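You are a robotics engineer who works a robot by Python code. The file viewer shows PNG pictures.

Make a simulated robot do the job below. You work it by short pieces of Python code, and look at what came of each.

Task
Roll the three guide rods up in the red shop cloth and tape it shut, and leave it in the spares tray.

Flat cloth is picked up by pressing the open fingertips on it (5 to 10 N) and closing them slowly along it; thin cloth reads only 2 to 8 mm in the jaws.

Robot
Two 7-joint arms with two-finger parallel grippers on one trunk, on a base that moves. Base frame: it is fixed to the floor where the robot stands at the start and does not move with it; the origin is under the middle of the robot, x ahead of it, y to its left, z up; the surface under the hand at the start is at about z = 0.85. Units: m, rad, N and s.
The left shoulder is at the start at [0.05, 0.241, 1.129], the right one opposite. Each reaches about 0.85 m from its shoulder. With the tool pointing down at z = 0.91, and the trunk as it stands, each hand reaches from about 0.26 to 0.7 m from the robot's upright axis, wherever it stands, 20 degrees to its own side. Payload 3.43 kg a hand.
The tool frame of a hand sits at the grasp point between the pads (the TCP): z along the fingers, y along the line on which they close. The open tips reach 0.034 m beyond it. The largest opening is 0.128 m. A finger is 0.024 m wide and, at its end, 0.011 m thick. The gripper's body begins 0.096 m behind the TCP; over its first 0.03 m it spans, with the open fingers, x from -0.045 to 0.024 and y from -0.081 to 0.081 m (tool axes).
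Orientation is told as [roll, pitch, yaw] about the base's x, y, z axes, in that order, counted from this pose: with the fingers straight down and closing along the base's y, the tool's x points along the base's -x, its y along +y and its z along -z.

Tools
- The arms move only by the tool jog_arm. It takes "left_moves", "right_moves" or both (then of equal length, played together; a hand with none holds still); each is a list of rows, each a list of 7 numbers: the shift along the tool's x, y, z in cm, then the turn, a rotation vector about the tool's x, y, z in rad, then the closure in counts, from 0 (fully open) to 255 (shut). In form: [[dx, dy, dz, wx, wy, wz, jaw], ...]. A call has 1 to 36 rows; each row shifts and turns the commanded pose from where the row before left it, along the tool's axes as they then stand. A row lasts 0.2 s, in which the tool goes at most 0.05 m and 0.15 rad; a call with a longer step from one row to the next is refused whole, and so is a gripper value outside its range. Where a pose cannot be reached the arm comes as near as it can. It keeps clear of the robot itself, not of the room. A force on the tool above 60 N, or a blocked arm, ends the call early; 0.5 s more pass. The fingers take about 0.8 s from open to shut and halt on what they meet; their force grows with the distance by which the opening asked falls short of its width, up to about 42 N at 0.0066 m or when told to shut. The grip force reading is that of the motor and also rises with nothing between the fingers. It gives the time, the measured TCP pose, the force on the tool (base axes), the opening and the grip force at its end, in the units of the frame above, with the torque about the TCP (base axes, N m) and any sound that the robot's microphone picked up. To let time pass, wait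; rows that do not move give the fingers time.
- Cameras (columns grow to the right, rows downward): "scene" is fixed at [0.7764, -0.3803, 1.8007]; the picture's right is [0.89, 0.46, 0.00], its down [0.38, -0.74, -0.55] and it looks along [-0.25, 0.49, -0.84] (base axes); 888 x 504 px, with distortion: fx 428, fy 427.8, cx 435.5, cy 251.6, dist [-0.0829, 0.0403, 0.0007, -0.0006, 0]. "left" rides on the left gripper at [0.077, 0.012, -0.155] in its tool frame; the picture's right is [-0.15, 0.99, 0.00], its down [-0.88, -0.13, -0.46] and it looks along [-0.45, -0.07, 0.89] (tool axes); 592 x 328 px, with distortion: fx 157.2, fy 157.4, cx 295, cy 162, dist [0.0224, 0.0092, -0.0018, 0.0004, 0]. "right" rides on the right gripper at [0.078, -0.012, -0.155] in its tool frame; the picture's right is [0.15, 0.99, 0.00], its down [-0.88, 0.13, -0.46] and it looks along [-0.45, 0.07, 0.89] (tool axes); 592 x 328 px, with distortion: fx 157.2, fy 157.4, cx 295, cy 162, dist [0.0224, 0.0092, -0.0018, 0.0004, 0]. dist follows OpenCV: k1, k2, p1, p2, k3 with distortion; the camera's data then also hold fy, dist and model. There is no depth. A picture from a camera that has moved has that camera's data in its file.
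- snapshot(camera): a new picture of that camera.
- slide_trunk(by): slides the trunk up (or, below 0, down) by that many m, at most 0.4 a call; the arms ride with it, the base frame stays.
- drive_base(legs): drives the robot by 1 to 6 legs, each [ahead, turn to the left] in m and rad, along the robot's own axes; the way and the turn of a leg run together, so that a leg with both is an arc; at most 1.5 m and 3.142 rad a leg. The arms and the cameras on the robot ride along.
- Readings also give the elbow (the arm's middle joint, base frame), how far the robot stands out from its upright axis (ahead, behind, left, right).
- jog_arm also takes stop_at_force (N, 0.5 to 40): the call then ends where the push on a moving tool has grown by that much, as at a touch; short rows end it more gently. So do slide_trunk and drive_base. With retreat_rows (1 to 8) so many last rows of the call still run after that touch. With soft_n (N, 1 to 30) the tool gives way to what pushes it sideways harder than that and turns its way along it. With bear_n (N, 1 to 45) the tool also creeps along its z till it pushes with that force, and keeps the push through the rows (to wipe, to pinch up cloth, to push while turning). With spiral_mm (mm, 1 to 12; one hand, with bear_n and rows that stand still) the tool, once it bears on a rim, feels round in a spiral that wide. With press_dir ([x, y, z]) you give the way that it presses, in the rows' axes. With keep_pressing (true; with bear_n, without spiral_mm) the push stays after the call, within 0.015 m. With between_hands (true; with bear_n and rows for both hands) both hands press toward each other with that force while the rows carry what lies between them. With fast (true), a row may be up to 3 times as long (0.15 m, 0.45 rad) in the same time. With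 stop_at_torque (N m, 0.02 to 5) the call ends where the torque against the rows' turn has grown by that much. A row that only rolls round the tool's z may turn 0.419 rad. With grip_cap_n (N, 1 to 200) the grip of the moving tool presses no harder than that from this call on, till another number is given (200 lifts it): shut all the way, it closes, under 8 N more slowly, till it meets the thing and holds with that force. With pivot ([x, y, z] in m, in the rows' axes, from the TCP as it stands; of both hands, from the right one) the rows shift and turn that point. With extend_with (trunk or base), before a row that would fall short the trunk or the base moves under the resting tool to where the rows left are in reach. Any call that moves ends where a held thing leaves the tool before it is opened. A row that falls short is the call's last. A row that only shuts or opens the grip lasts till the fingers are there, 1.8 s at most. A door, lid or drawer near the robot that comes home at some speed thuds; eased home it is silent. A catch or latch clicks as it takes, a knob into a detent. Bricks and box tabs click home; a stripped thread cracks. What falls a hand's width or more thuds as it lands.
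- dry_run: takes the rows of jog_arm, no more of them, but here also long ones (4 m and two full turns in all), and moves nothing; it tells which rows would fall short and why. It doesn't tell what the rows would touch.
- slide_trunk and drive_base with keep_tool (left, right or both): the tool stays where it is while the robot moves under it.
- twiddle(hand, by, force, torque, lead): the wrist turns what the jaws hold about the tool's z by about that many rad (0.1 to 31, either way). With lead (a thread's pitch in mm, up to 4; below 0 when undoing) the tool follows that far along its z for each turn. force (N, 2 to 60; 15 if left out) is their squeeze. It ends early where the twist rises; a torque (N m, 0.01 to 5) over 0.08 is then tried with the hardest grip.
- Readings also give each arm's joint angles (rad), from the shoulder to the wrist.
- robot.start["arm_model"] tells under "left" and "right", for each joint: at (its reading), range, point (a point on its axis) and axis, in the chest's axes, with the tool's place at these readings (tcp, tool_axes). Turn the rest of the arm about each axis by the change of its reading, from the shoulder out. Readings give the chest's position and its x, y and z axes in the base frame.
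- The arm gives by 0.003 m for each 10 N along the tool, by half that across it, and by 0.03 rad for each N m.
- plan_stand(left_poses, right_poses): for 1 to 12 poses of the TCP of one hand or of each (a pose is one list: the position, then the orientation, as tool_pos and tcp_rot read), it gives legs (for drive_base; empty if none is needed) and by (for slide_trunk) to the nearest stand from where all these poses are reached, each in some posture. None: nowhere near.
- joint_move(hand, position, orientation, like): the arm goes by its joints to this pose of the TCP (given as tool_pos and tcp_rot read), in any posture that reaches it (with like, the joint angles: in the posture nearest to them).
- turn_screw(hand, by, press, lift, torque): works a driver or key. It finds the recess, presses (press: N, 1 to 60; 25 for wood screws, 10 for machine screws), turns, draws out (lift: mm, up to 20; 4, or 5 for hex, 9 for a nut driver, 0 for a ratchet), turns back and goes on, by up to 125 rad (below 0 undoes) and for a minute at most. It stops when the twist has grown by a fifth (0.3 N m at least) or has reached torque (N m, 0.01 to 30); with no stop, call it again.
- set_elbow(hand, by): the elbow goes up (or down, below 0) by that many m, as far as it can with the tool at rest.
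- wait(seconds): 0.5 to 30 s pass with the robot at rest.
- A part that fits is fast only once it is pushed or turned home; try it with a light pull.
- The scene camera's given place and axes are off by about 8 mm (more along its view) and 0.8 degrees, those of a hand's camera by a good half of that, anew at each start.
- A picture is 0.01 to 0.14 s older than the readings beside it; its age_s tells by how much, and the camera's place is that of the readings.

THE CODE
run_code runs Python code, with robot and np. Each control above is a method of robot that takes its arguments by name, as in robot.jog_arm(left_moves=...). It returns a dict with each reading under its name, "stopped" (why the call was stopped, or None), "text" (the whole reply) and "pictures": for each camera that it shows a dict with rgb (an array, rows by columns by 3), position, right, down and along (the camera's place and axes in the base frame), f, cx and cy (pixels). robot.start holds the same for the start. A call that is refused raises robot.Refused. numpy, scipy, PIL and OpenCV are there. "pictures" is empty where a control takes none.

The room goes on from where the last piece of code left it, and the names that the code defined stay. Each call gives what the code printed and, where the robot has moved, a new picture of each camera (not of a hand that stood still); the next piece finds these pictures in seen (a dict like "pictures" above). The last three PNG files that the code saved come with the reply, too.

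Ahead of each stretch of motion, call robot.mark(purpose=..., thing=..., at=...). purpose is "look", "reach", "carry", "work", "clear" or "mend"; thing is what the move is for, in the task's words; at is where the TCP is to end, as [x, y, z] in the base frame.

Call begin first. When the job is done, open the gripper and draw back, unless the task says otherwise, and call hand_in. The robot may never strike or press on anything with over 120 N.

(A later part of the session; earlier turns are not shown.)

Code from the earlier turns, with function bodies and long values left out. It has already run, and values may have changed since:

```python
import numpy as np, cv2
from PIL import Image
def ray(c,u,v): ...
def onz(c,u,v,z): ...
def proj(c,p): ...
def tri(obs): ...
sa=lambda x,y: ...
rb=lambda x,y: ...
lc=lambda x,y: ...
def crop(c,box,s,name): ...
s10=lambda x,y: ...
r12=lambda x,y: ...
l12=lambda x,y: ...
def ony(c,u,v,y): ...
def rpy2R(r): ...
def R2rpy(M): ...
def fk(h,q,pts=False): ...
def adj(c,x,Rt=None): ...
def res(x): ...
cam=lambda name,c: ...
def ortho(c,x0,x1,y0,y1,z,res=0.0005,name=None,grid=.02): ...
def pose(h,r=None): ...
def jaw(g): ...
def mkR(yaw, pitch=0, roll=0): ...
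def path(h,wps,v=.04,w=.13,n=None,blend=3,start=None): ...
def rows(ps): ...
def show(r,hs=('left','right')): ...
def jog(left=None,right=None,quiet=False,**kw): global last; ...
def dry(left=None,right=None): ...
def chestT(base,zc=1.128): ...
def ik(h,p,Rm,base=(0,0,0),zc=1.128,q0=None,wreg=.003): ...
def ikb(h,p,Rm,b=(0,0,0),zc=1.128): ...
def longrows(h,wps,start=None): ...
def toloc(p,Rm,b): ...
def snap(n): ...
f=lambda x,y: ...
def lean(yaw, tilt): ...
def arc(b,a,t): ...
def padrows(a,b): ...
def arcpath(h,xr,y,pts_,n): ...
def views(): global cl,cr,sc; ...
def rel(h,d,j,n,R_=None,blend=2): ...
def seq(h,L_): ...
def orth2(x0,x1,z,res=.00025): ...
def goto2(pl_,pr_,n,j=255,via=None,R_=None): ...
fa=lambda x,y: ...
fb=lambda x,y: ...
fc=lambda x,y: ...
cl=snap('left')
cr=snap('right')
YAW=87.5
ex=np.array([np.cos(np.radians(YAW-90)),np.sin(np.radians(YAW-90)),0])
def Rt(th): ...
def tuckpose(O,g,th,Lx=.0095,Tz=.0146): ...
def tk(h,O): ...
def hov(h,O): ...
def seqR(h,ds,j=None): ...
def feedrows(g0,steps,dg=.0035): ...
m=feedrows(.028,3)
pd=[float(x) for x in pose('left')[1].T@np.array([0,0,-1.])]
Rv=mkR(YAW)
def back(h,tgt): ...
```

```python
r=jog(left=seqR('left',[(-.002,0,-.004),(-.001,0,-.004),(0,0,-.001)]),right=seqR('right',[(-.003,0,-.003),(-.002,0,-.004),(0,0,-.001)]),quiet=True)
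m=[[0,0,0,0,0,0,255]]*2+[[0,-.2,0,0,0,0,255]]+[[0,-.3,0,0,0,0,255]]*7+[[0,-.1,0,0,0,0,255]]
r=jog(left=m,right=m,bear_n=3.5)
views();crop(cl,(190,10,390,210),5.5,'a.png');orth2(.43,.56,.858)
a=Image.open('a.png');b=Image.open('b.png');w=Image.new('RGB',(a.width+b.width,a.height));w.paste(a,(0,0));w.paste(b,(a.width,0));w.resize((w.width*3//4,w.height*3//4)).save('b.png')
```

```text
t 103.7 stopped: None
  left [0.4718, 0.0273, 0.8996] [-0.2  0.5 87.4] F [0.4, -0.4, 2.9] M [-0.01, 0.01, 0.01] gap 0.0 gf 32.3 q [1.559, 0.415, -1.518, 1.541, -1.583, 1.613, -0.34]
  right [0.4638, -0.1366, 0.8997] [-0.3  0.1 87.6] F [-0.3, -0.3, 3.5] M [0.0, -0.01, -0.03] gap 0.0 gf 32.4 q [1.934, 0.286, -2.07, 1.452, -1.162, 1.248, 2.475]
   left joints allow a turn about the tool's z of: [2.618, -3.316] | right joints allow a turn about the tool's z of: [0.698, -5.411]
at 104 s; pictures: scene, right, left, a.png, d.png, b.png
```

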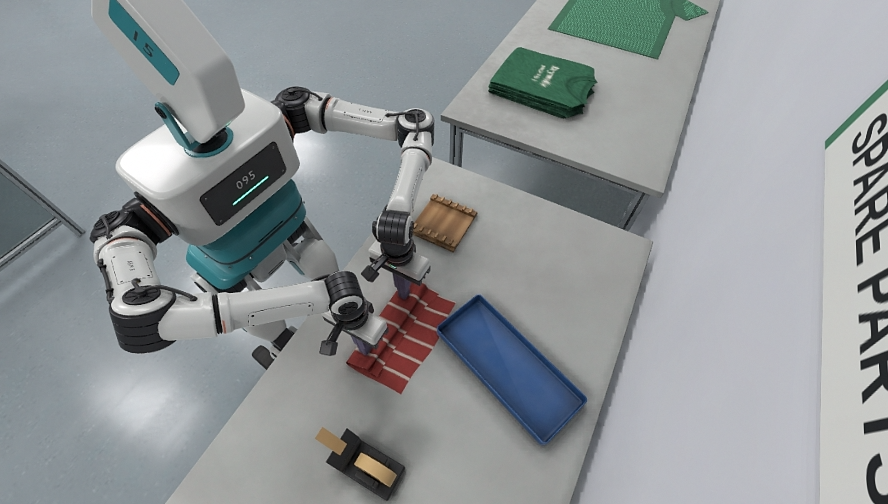

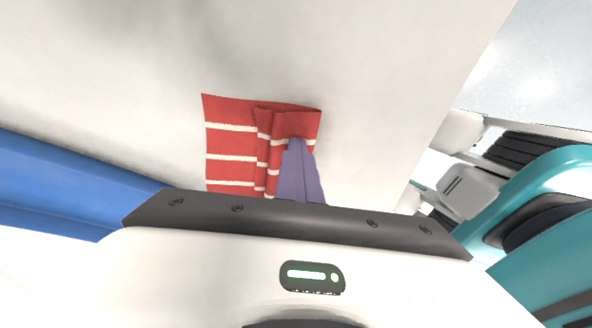

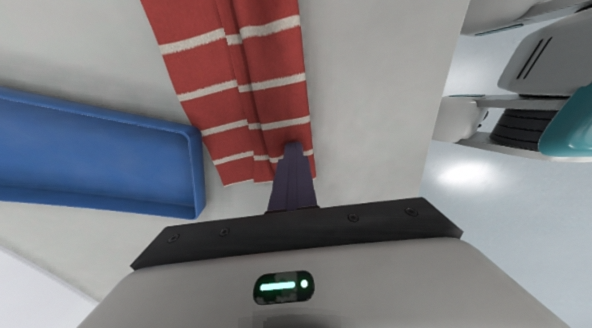

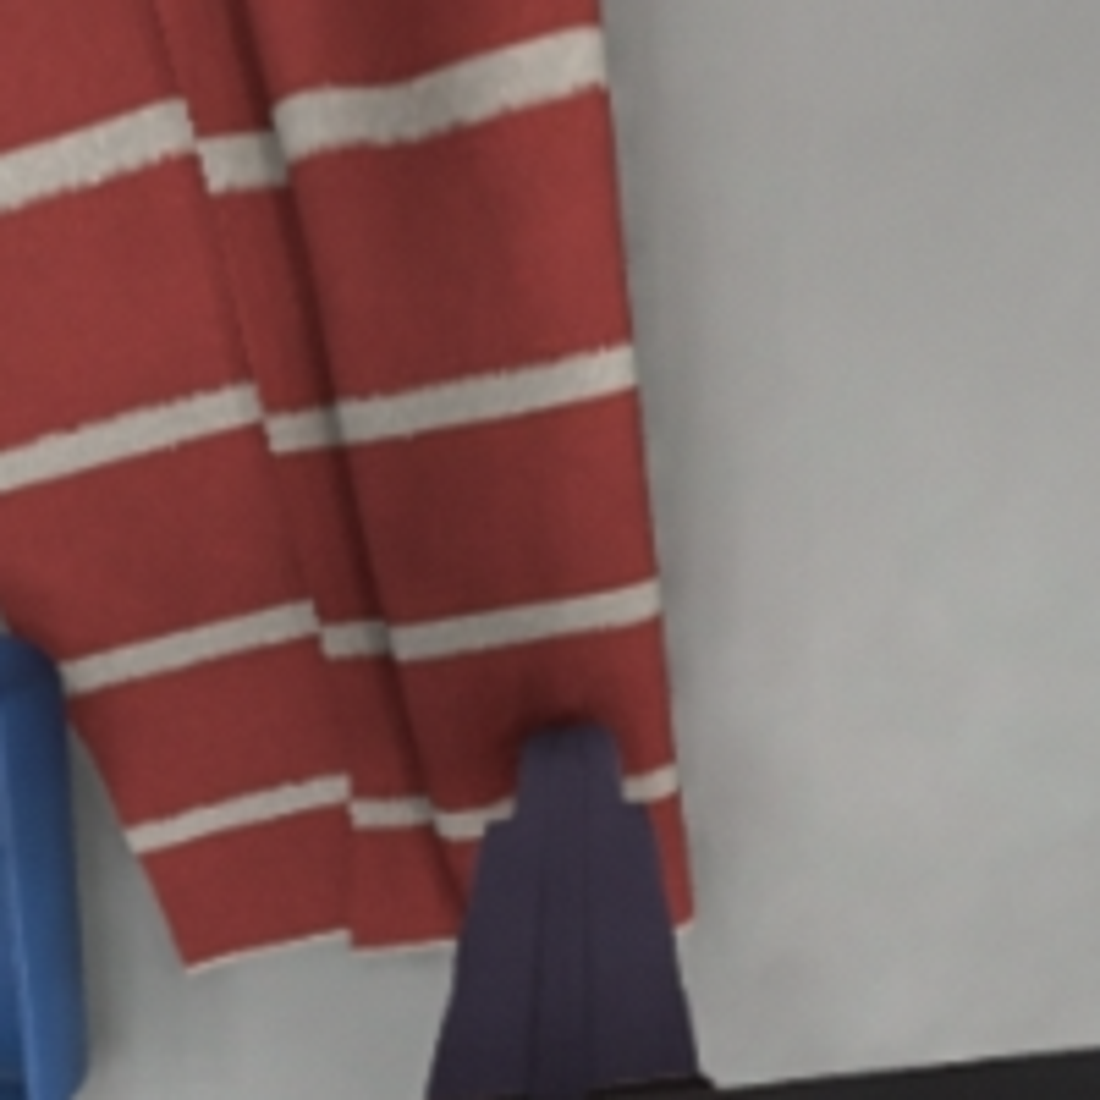

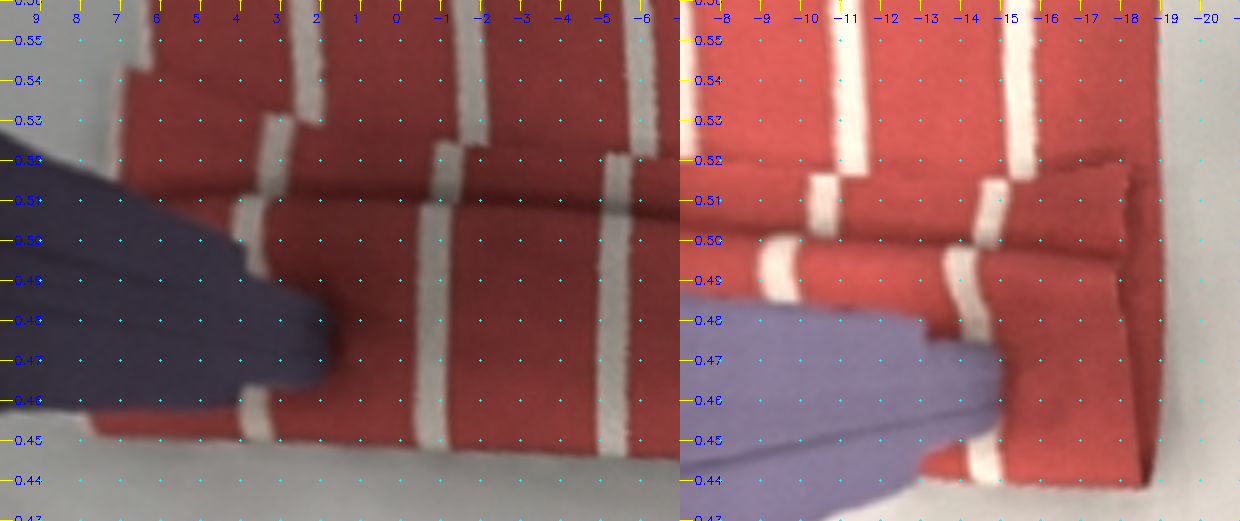

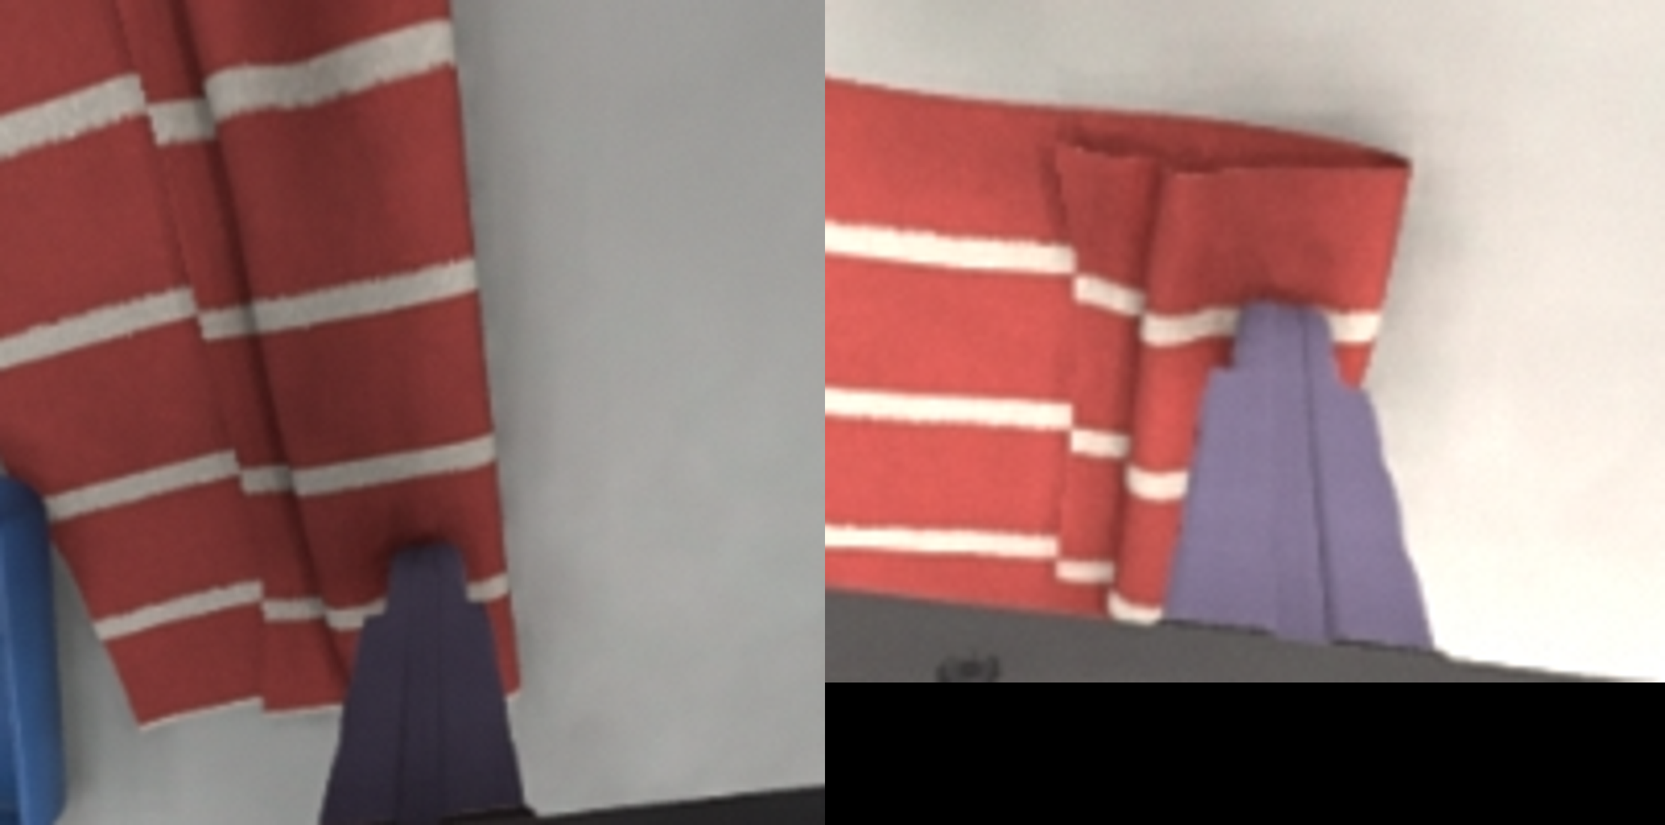

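```python
robot.mark(purpose="mend",thing="roll back the loose first turn of the red shop cloth",at=[.417,.026,.9])
def hop(h,tgt,up=.009,n=6):
    p0=pose(h)[0];tgt=np.array(tgt)
    return rows(path(h,[(p0+[0,0,up],None,None,.005),(np.r_[tgt[:2],p0[2]+up],Rv,None,.014),(tgt,Rv,None,.004)],n=n,blend=2))
r=jog(left=hop('left',(.4865,.024,.9025)),right=hop('right',(.4775,-.133,.9025)),quiet=True)
m=[[0,0,0,0,0,0,255]]*2+[[0,.25,0,0,0,0,255]]+[[0,.5,0,0,0,0,255]]*13+[[0,.2,0,0,0,0,255]]
r=jog(left=m,right=m,bear_n=3.5)
def views2(x0,x1,z=.858):
    global cl,cr,sc
    cl=snap('left');cr=snap('right');sc=snap('scene')
    a=Image.fromarray(cl['rgb']).crop((200,10,380,210)).resize((810,900),Image.BICUBIC);b=Image.fromarray(cr['rgb']).crop((220,80,370,205)).resize((1080,900),Image.BICUBIC)
    w=Image.new('RGB',(1890,900));w.paste(a,(0,0));w.paste(b,(810,0));w.resize((1575,750),Image.LANCZOS).save('a.png')
    crop(sc,(290,240,470,400),6,'c.png');orth2(x0,x1,z)
views2(.39,.52)
```

```text
t 109.4 stopped: None
  left [0.4186, 0.0264, 0.8998] [ 0.   0.  87.5] F [0.3, 0.0, 3.0] M [-0.02, -0.01, 0.03] gap 0.0 gf 32.7 q [1.552, 0.456, -1.513, 1.761, -1.578, 1.623, -0.162]
  right [0.4071, -0.1296, 0.8955] [ 0.1 -0.2 87.4] F [0.2, -0.1, -0.5] M [-0.04, 0.02, -0.03] gap 0.0 gf 32.6 q [1.993, 0.358, -2.08, 1.712, -1.197, 1.19, 2.642]
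   left joints allow a turn about the tool's z of: [2.793, -3.142] | right joints allow a turn about the tool's z of: [0.698, -5.585]
at 110 s; pictures: scene, right, left, a.png, c.png, d.png
```

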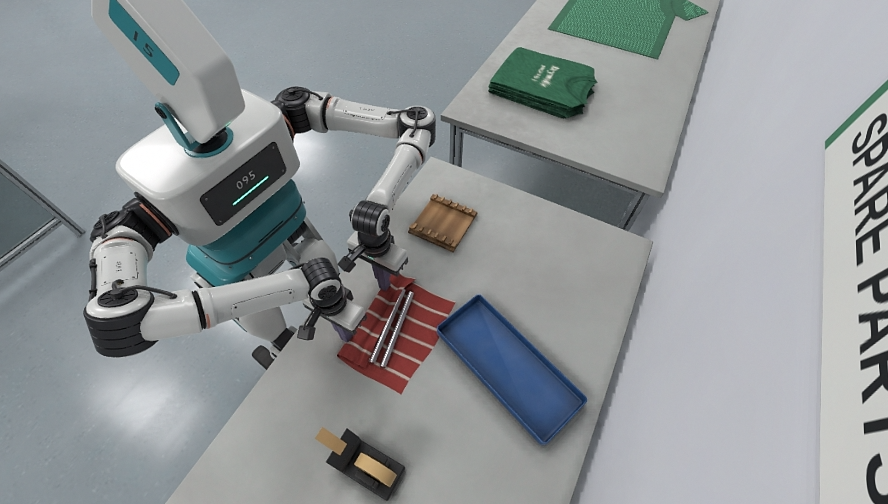

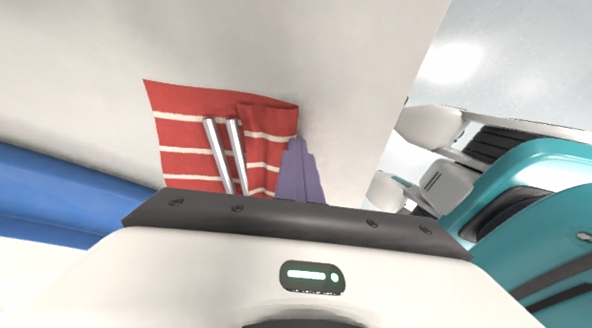

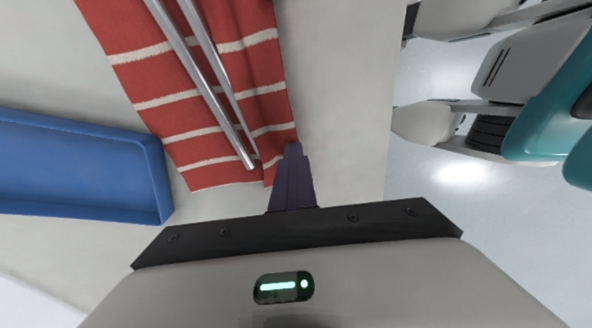

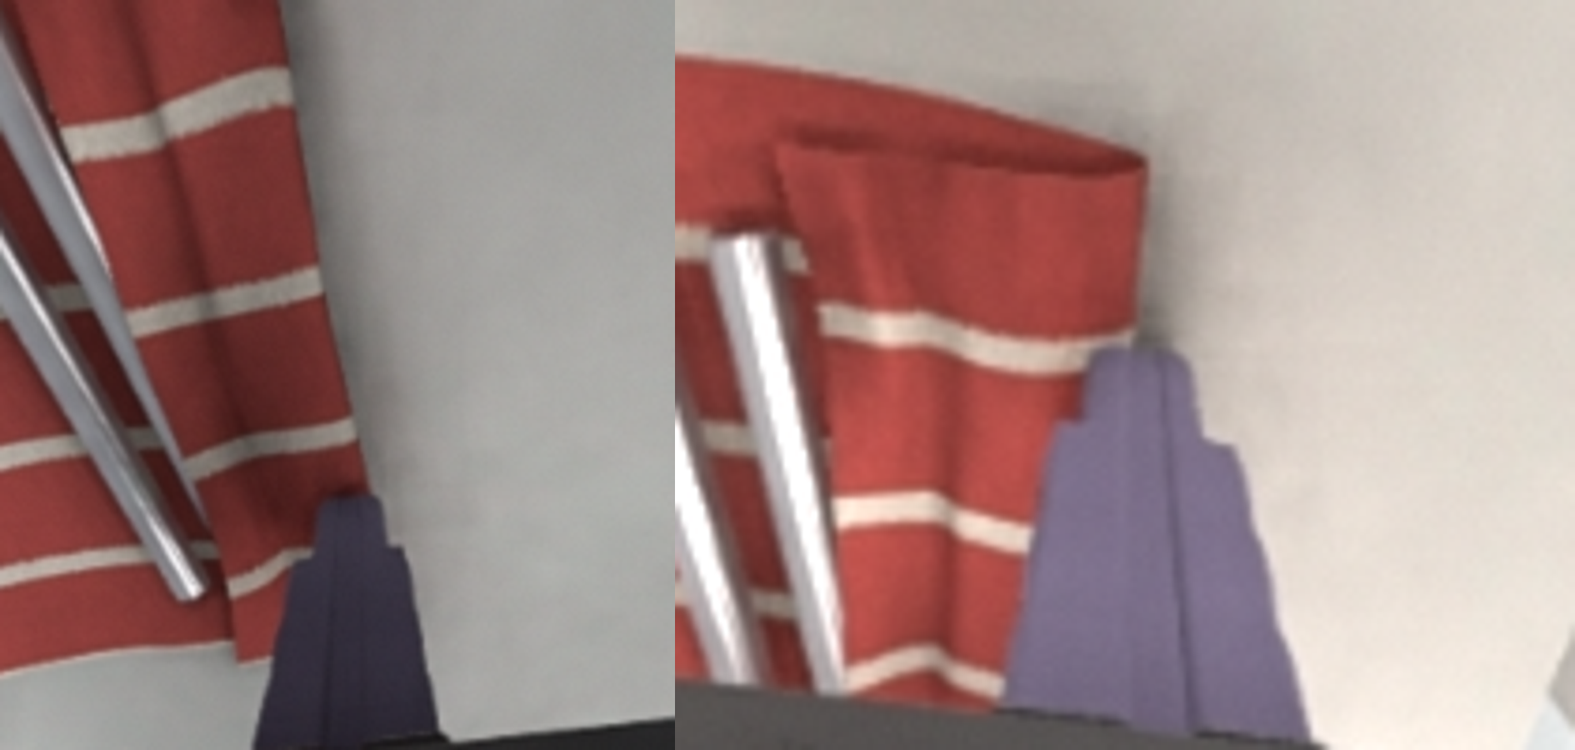

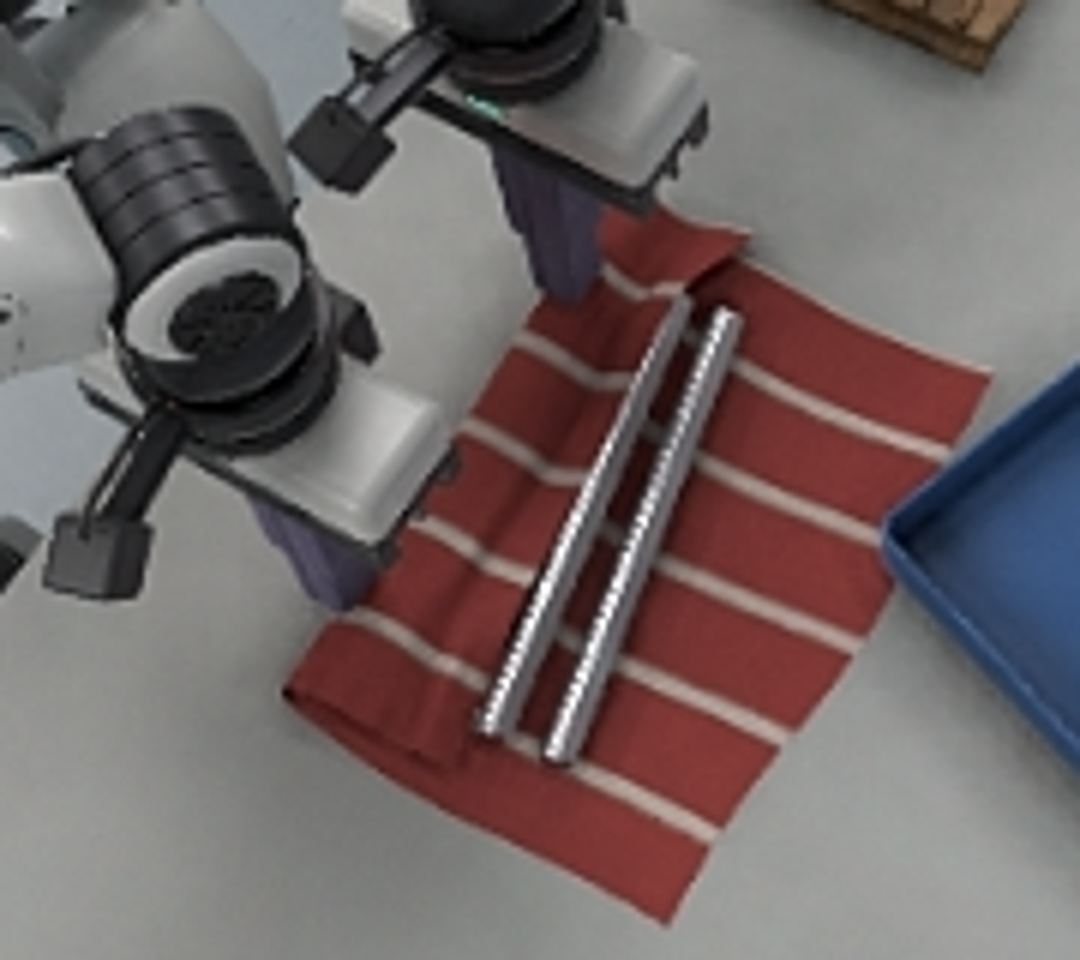

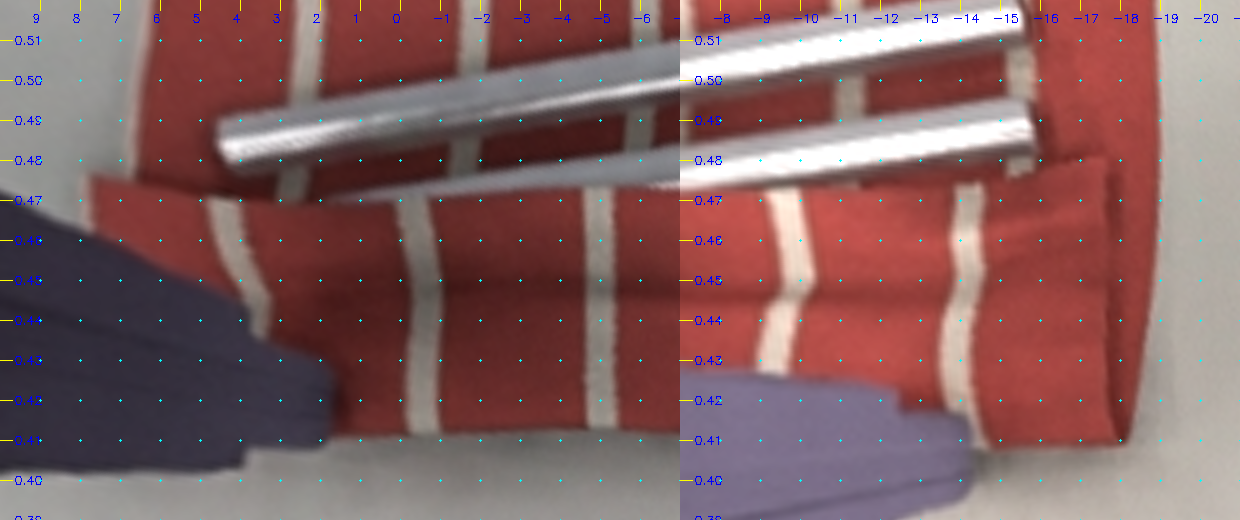

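```python
robot.mark(purpose="mend",thing="gather the guide rods under the flap again",at=[.434,.024,.888])
def over(h,tgt,g,up=.916,n=9):
    p0=pose(h)[0];tgt=np.array(tgt)
    return rows(path(h,[(np.r_[p0[:2],up],None,None,.007),(tgt,Rv,jaw(g),.012)],n=n,blend=2))
r=jog(left=over('left',(.454,.024,.914),.096),right=over('right',(.463,-.132,.914),.126))
views2(.38,.54)
```

```text
t 111.9 stopped: None
  left [0.4511, 0.0234, 0.9119] [ 0.2 -0.5 87.6] F [-0.3, 1.0, -0.3] M [-0.02, 0.0, -0.01] gap 0.0955 gf 0.1 q [1.574, 0.415, -1.501, 1.607, -1.564, 1.649, -0.269]
  right [0.4639, -0.1329, 0.9148] [ 0.3  0.3 87.7] F [-0.6, 0.7, -0.1] M [0.03, 0.01, -0.02] gap 0.1257 gf 0.0 q [1.948, 0.278, -2.04, 1.436, -1.143, 1.292, 2.473]
   left joints allow a turn about the tool's z of: [2.618, -3.142] | right joints allow a turn about the tool's z of: [0.698, -5.411]
at 112 s; pictures: scene, right, left, a.png, c.png, d.png
```

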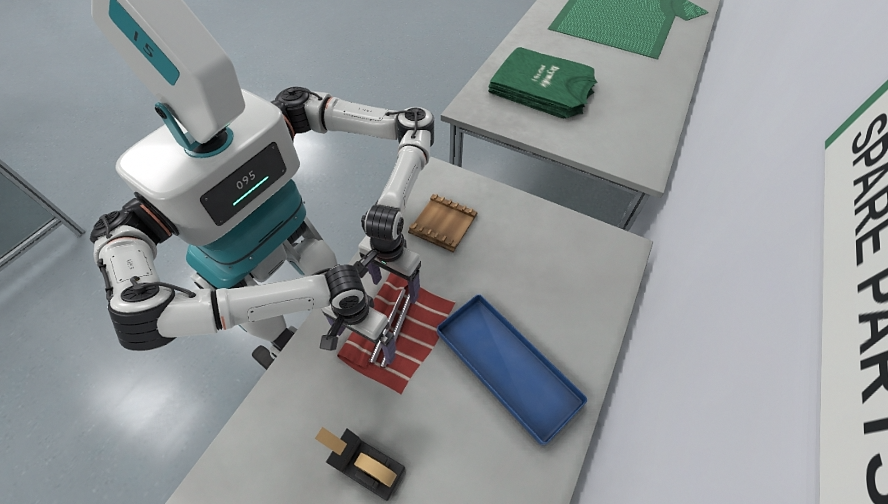

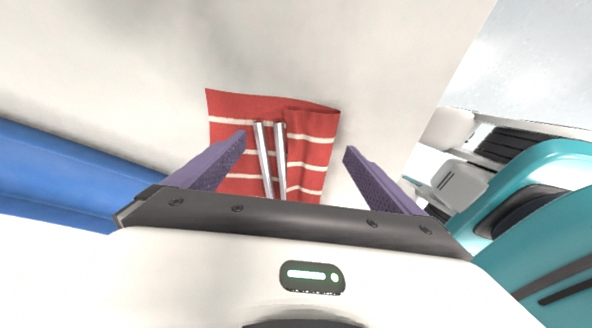

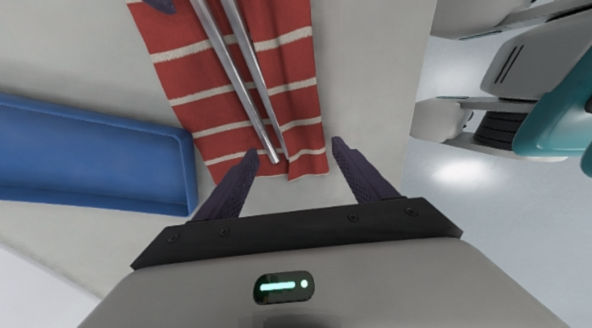

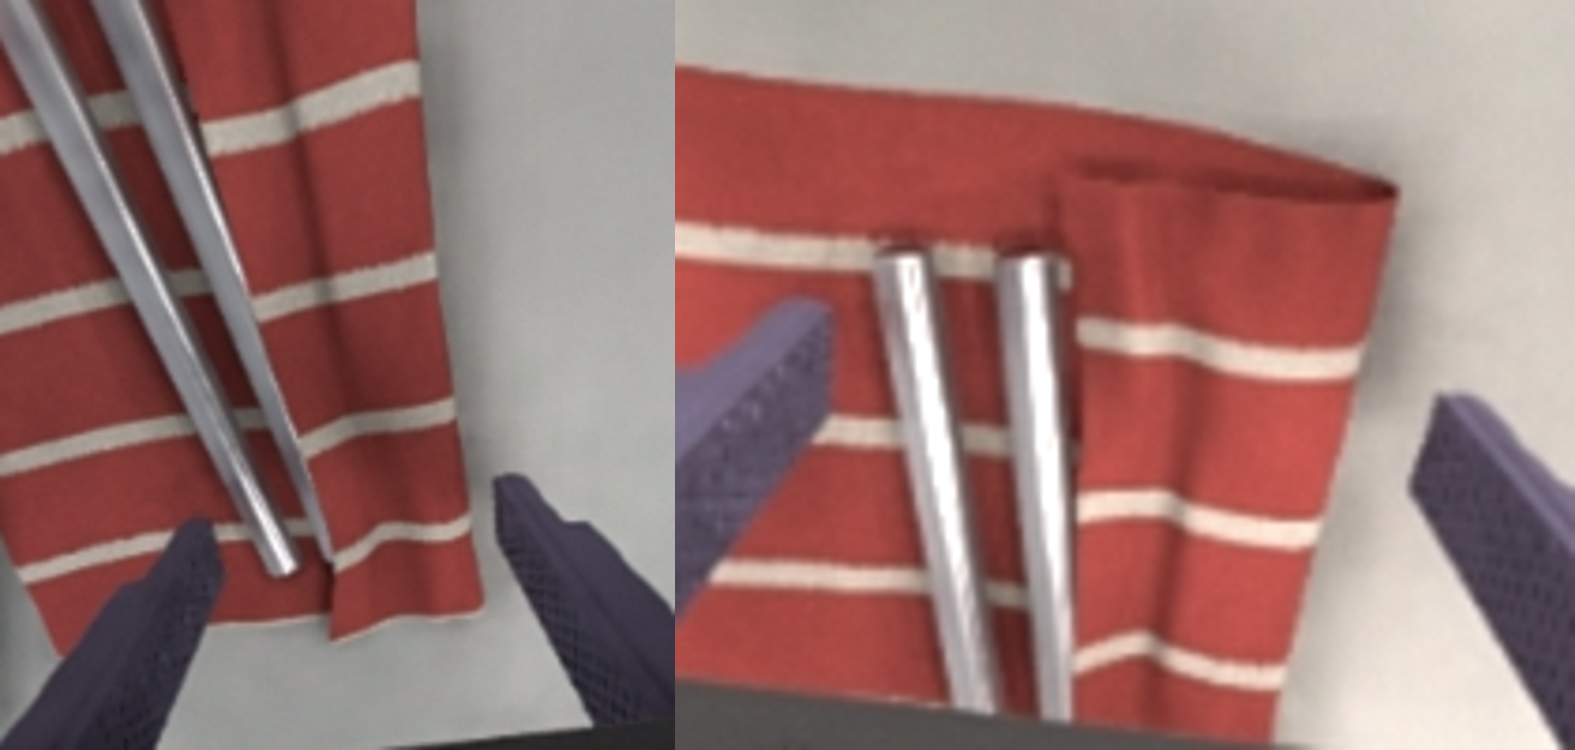

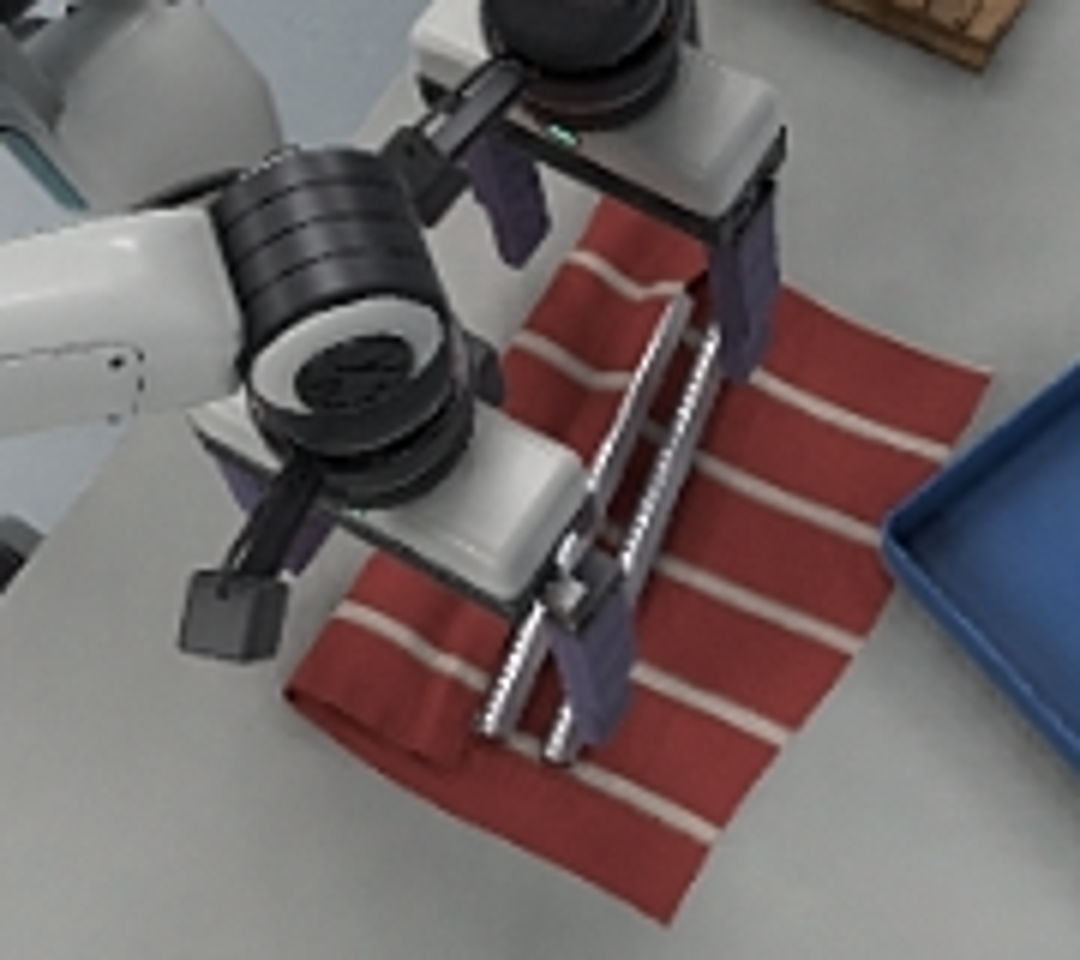

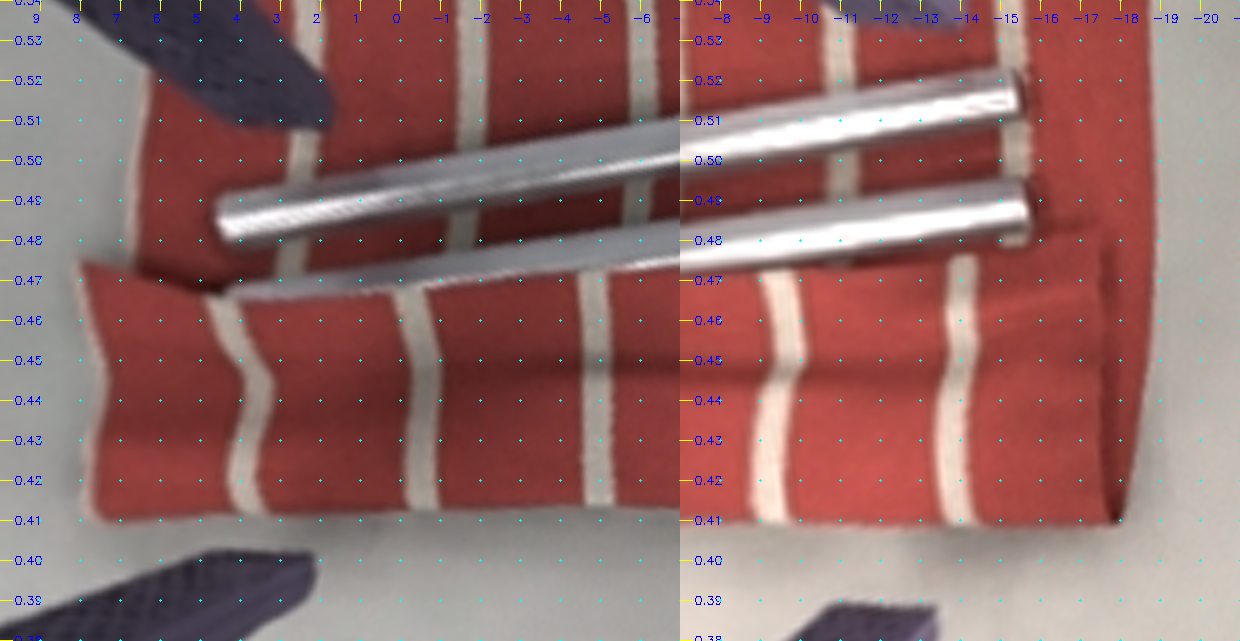

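```python
def down2(h,tgt,j,n):
    p0=pose(h)[0];tgt=np.array(tgt)
    return rows(path(h,[(tgt+[.002,0,.009],Rv,j,.008),(tgt,Rv,j,.004)],n=n,blend=2))
r=jog(left=down2('left',(.4255,.024,.9015),255,9),right=down2('right',(.431,-.132,.9015),255,9))
m=[[0,0,0,0,0,0,255]]*2+[[0,.2,0,0,0,0,255]]+[[0,.35,0,0,0,0,255]]*7+[[0,.15,0,0,0,0,255]]
r=jog(left=m,right=m,bear_n=3)
views2(.38,.54)
```

```text
t 114.0 stopped: None
  left [0.4269, 0.0241, 0.901] [-0.2  0.  87.5] F [0.4, 0.6, 0.6] M [0.01, 0.04, 0.02] gap 0.0003 gf 32.2 q [1.553, 0.447, -1.508, 1.724, -1.581, 1.627, -0.187]
  right [0.4311, -0.1309, 0.9019] [-0.3 -0.1 87.4] F [-0.1, 0.8, 0.7] M [-0.02, -0.03, 0.01] gap 0.0003 gf 33.1 q [1.972, 0.333, -2.063, 1.614, -1.19, 1.222, 2.585]
   left joints allow a turn about the tool's z of: [2.793, -3.142] | right joints allow a turn about the tool's z of: [0.698, -5.585]
t 116.6 stopped: None
  left [0.3981, 0.0264, 0.899] [-0.4  0.1 87.5] F [-0.3, -1.0, 4.5] M [-0.02, -0.05, 0.02] gap 0.0003 gf 32.9 q [1.546, 0.466, -1.508, 1.834, -1.585, 1.625, -0.096]
  right [0.4028, -0.129, 0.9004] [-0.5 -0.1 87.4] F [0.3, 0.5, 3.0] M [-0.02, -0.03, 0.01] gap 0.0003 gf 32.9 q [2.0, 0.368, -2.072, 1.74, -1.215, 1.19, 2.669]
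   left joints allow a turn about the tool's z of: [2.793, -2.967] | right joints allow a turn about the tool's z of: [0.349, -5.585]
at 117 s; pictures: scene, right, left, a.png, c.png, d.png
```

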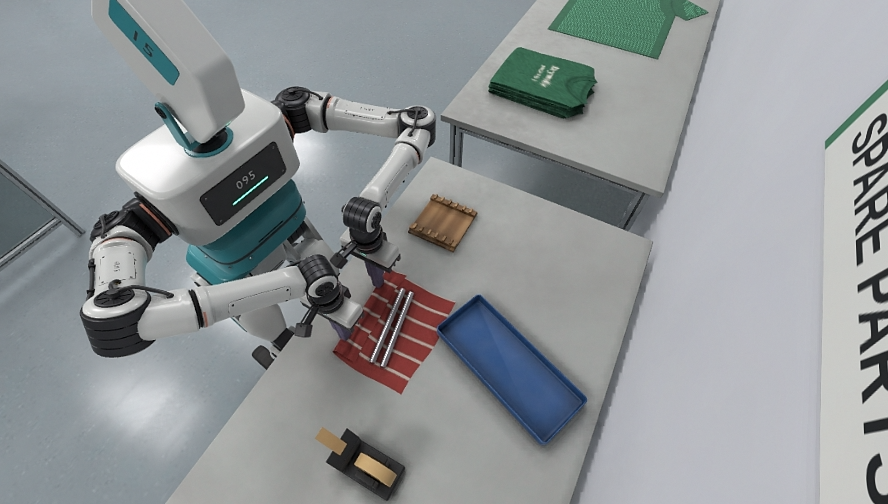

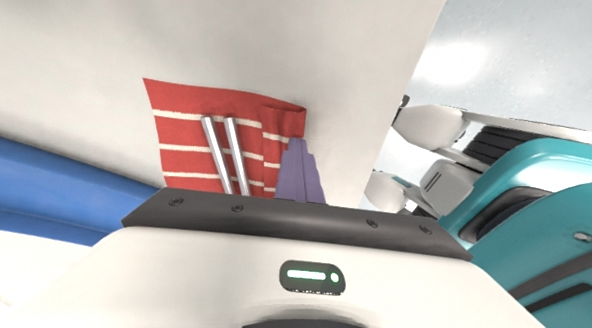

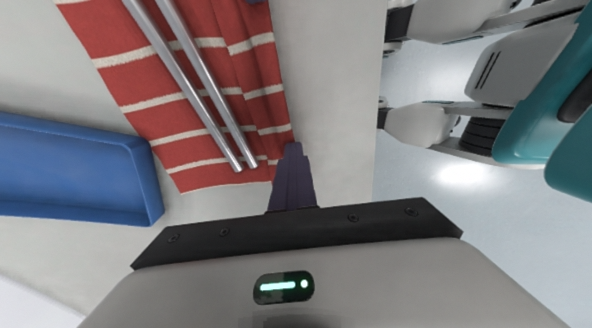

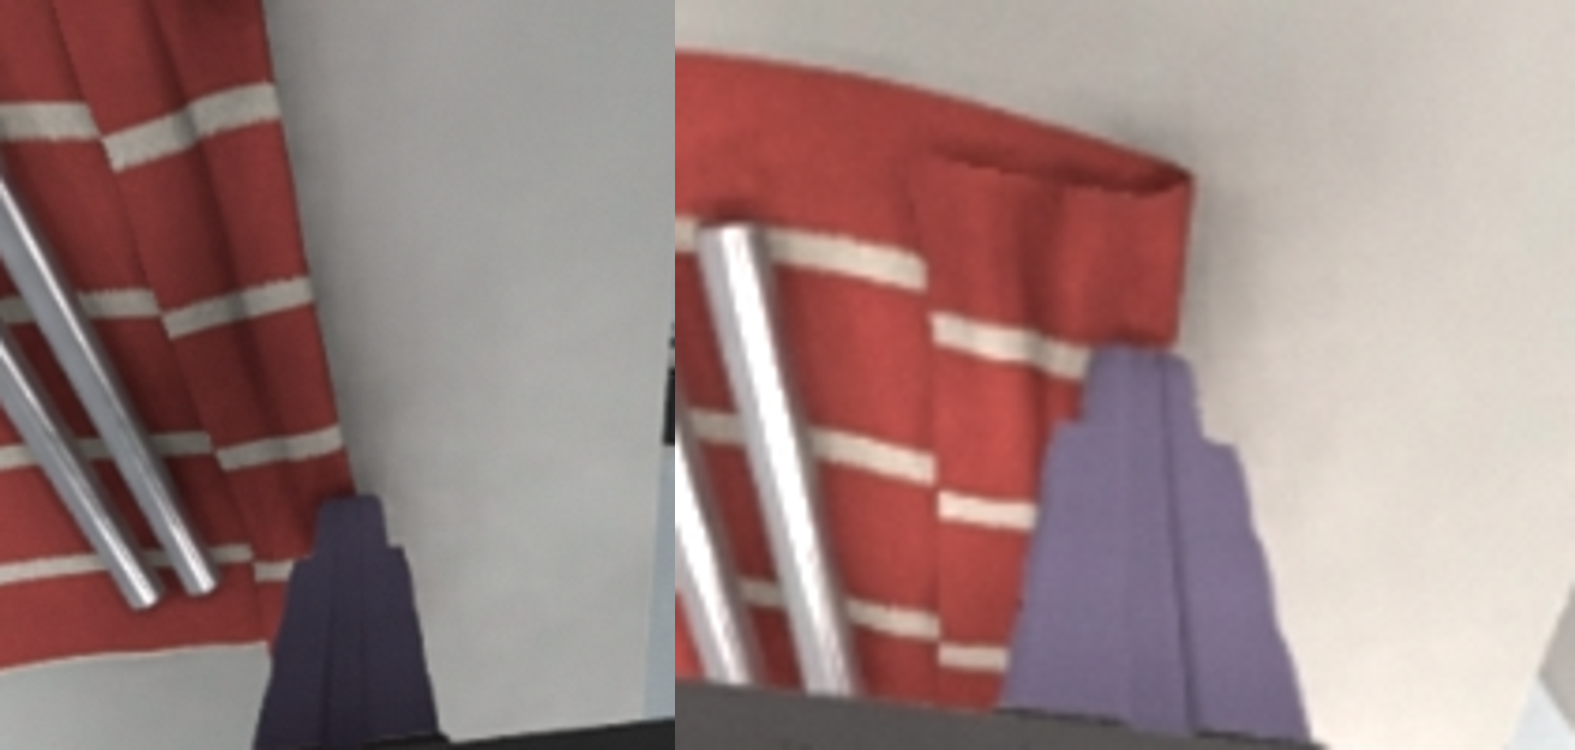

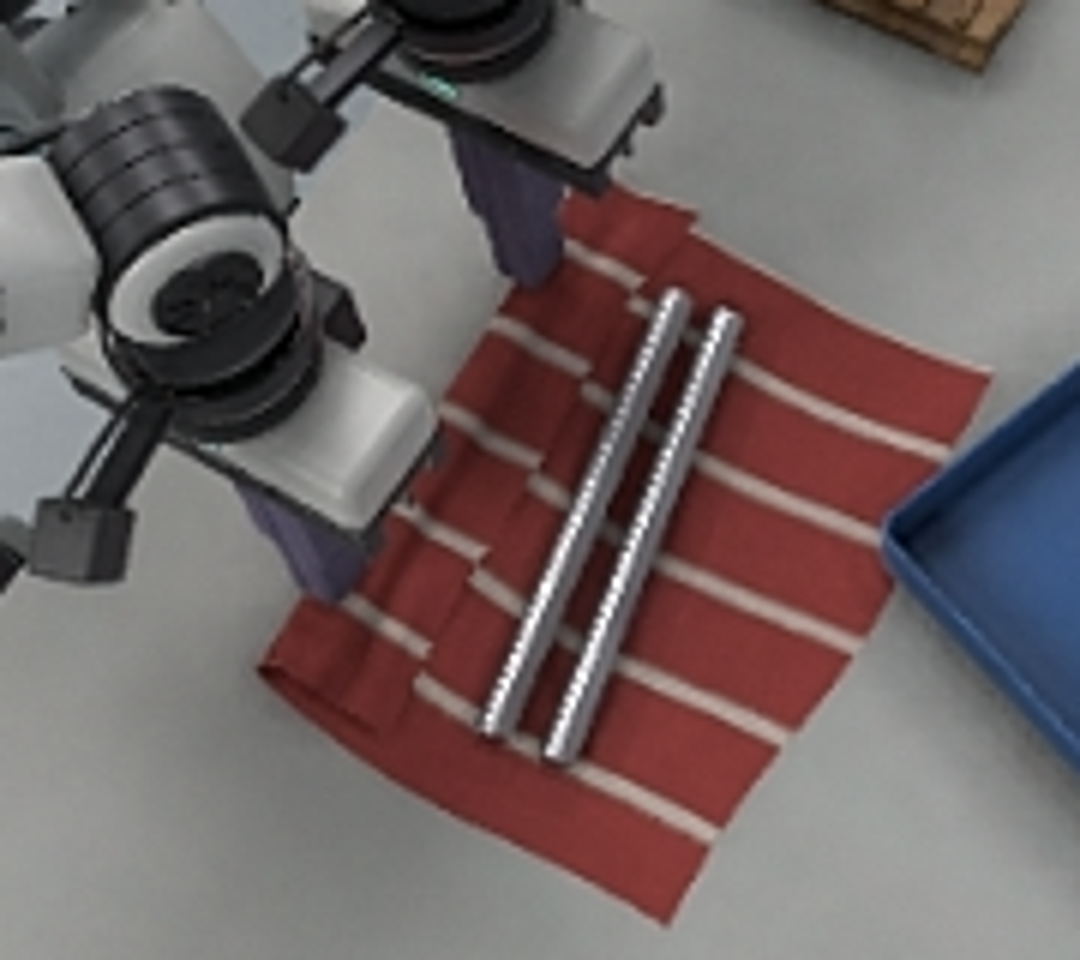

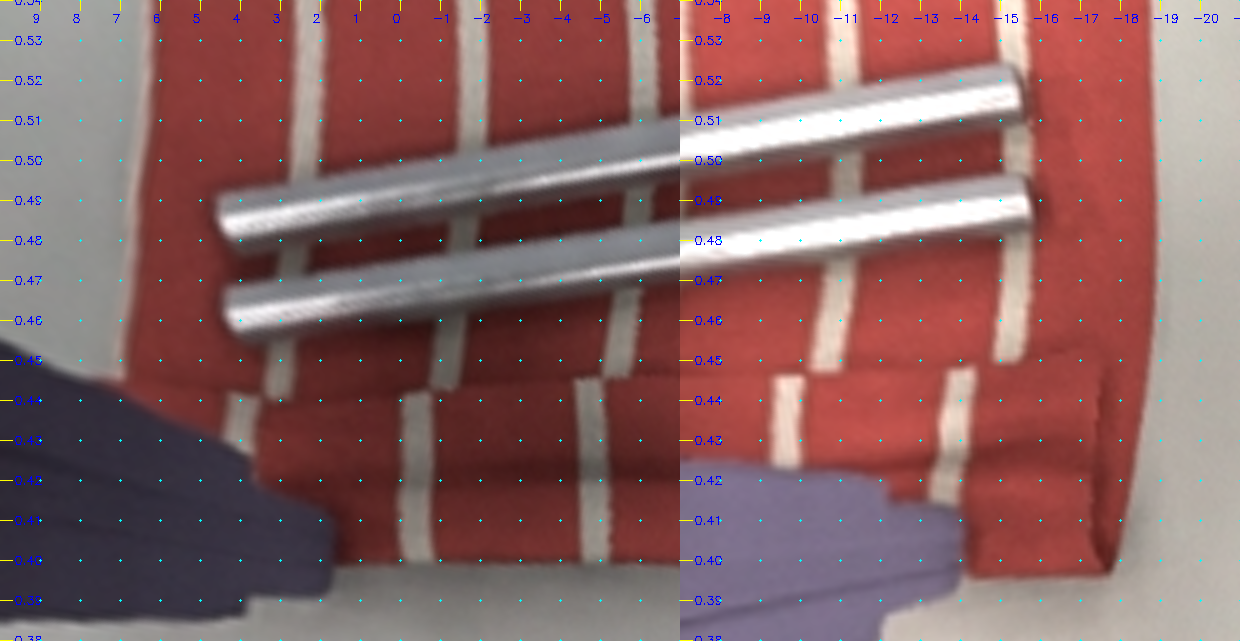

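```python
fl=lambda x,y:(200+(x+.5)/3.75-.5,10+(y+.5)/3.75-.5)
fr=lambda x,y:(220+(x-675+.5)/6-.5,80+(y+.5)/6-.5)
fc=lambda x,y:(290+(x+.5)/6-.5,240+(y+.5)/6-.5)
print('s4 LR',tri([(cl,*fl(116,151)),(cr,*fr(940,505))]))
print('s3 LR',tri([(cl,*fl(168,325)),(cr,*fr(940,657))]))
print('flat s4 LR',tri([(cl,*fl(95,120)),(cr,*fr(933,468))]))
print('s2 LS',tri([(cl,*fl(220,459)),(sc,*fc(586,371))]))
print('s4 RS',tri([(cr,*fr(940,505)),(sc,*fc(485,552))]))
print('s5 RS',tri([(cr,*fr(935,327)),(sc,*fc(428,649))]))
print('rod end RS',tri([(cr,*fr(727,232)),(sc,*fc(492,728))]))
print('rod end LS',tri([(cl,*fl(203,585)),(sc,*fc(678,293))]))
crop(sc,(325,262,425,372),11,'c.png');crop(cr,(245,90,315,150),16,'b.png')
```

```text
s4 LR (array([ 0.4469, -0.092 ,  0.8484]), [0.0005, 0.0005])
s3 LR (array([ 0.4464, -0.0471,  0.8511]), [0.0001, 0.0001])
flat s4 LR (array([ 0.4501, -0.1002,  0.8453]), [0.0002, 0.0002])
s2 LS (array([ 0.4409, -0.0048,  0.8592]), [0.0, 0.0])
s4 RS (array([ 0.4456, -0.0927,  0.8545]), [0.0023, 0.0023])
s5 RS (array([ 0.4474, -0.138 ,  0.8571]), [0.0021, 0.0021])
rod end RS (array([ 0.4879, -0.1553,  0.8638]), [0.002, 0.002])
rod end LS (array([0.4591, 0.0393, 0.8655]), [0.0019, 0.0019])
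at 117 s; pictures: c.png, b.png
```

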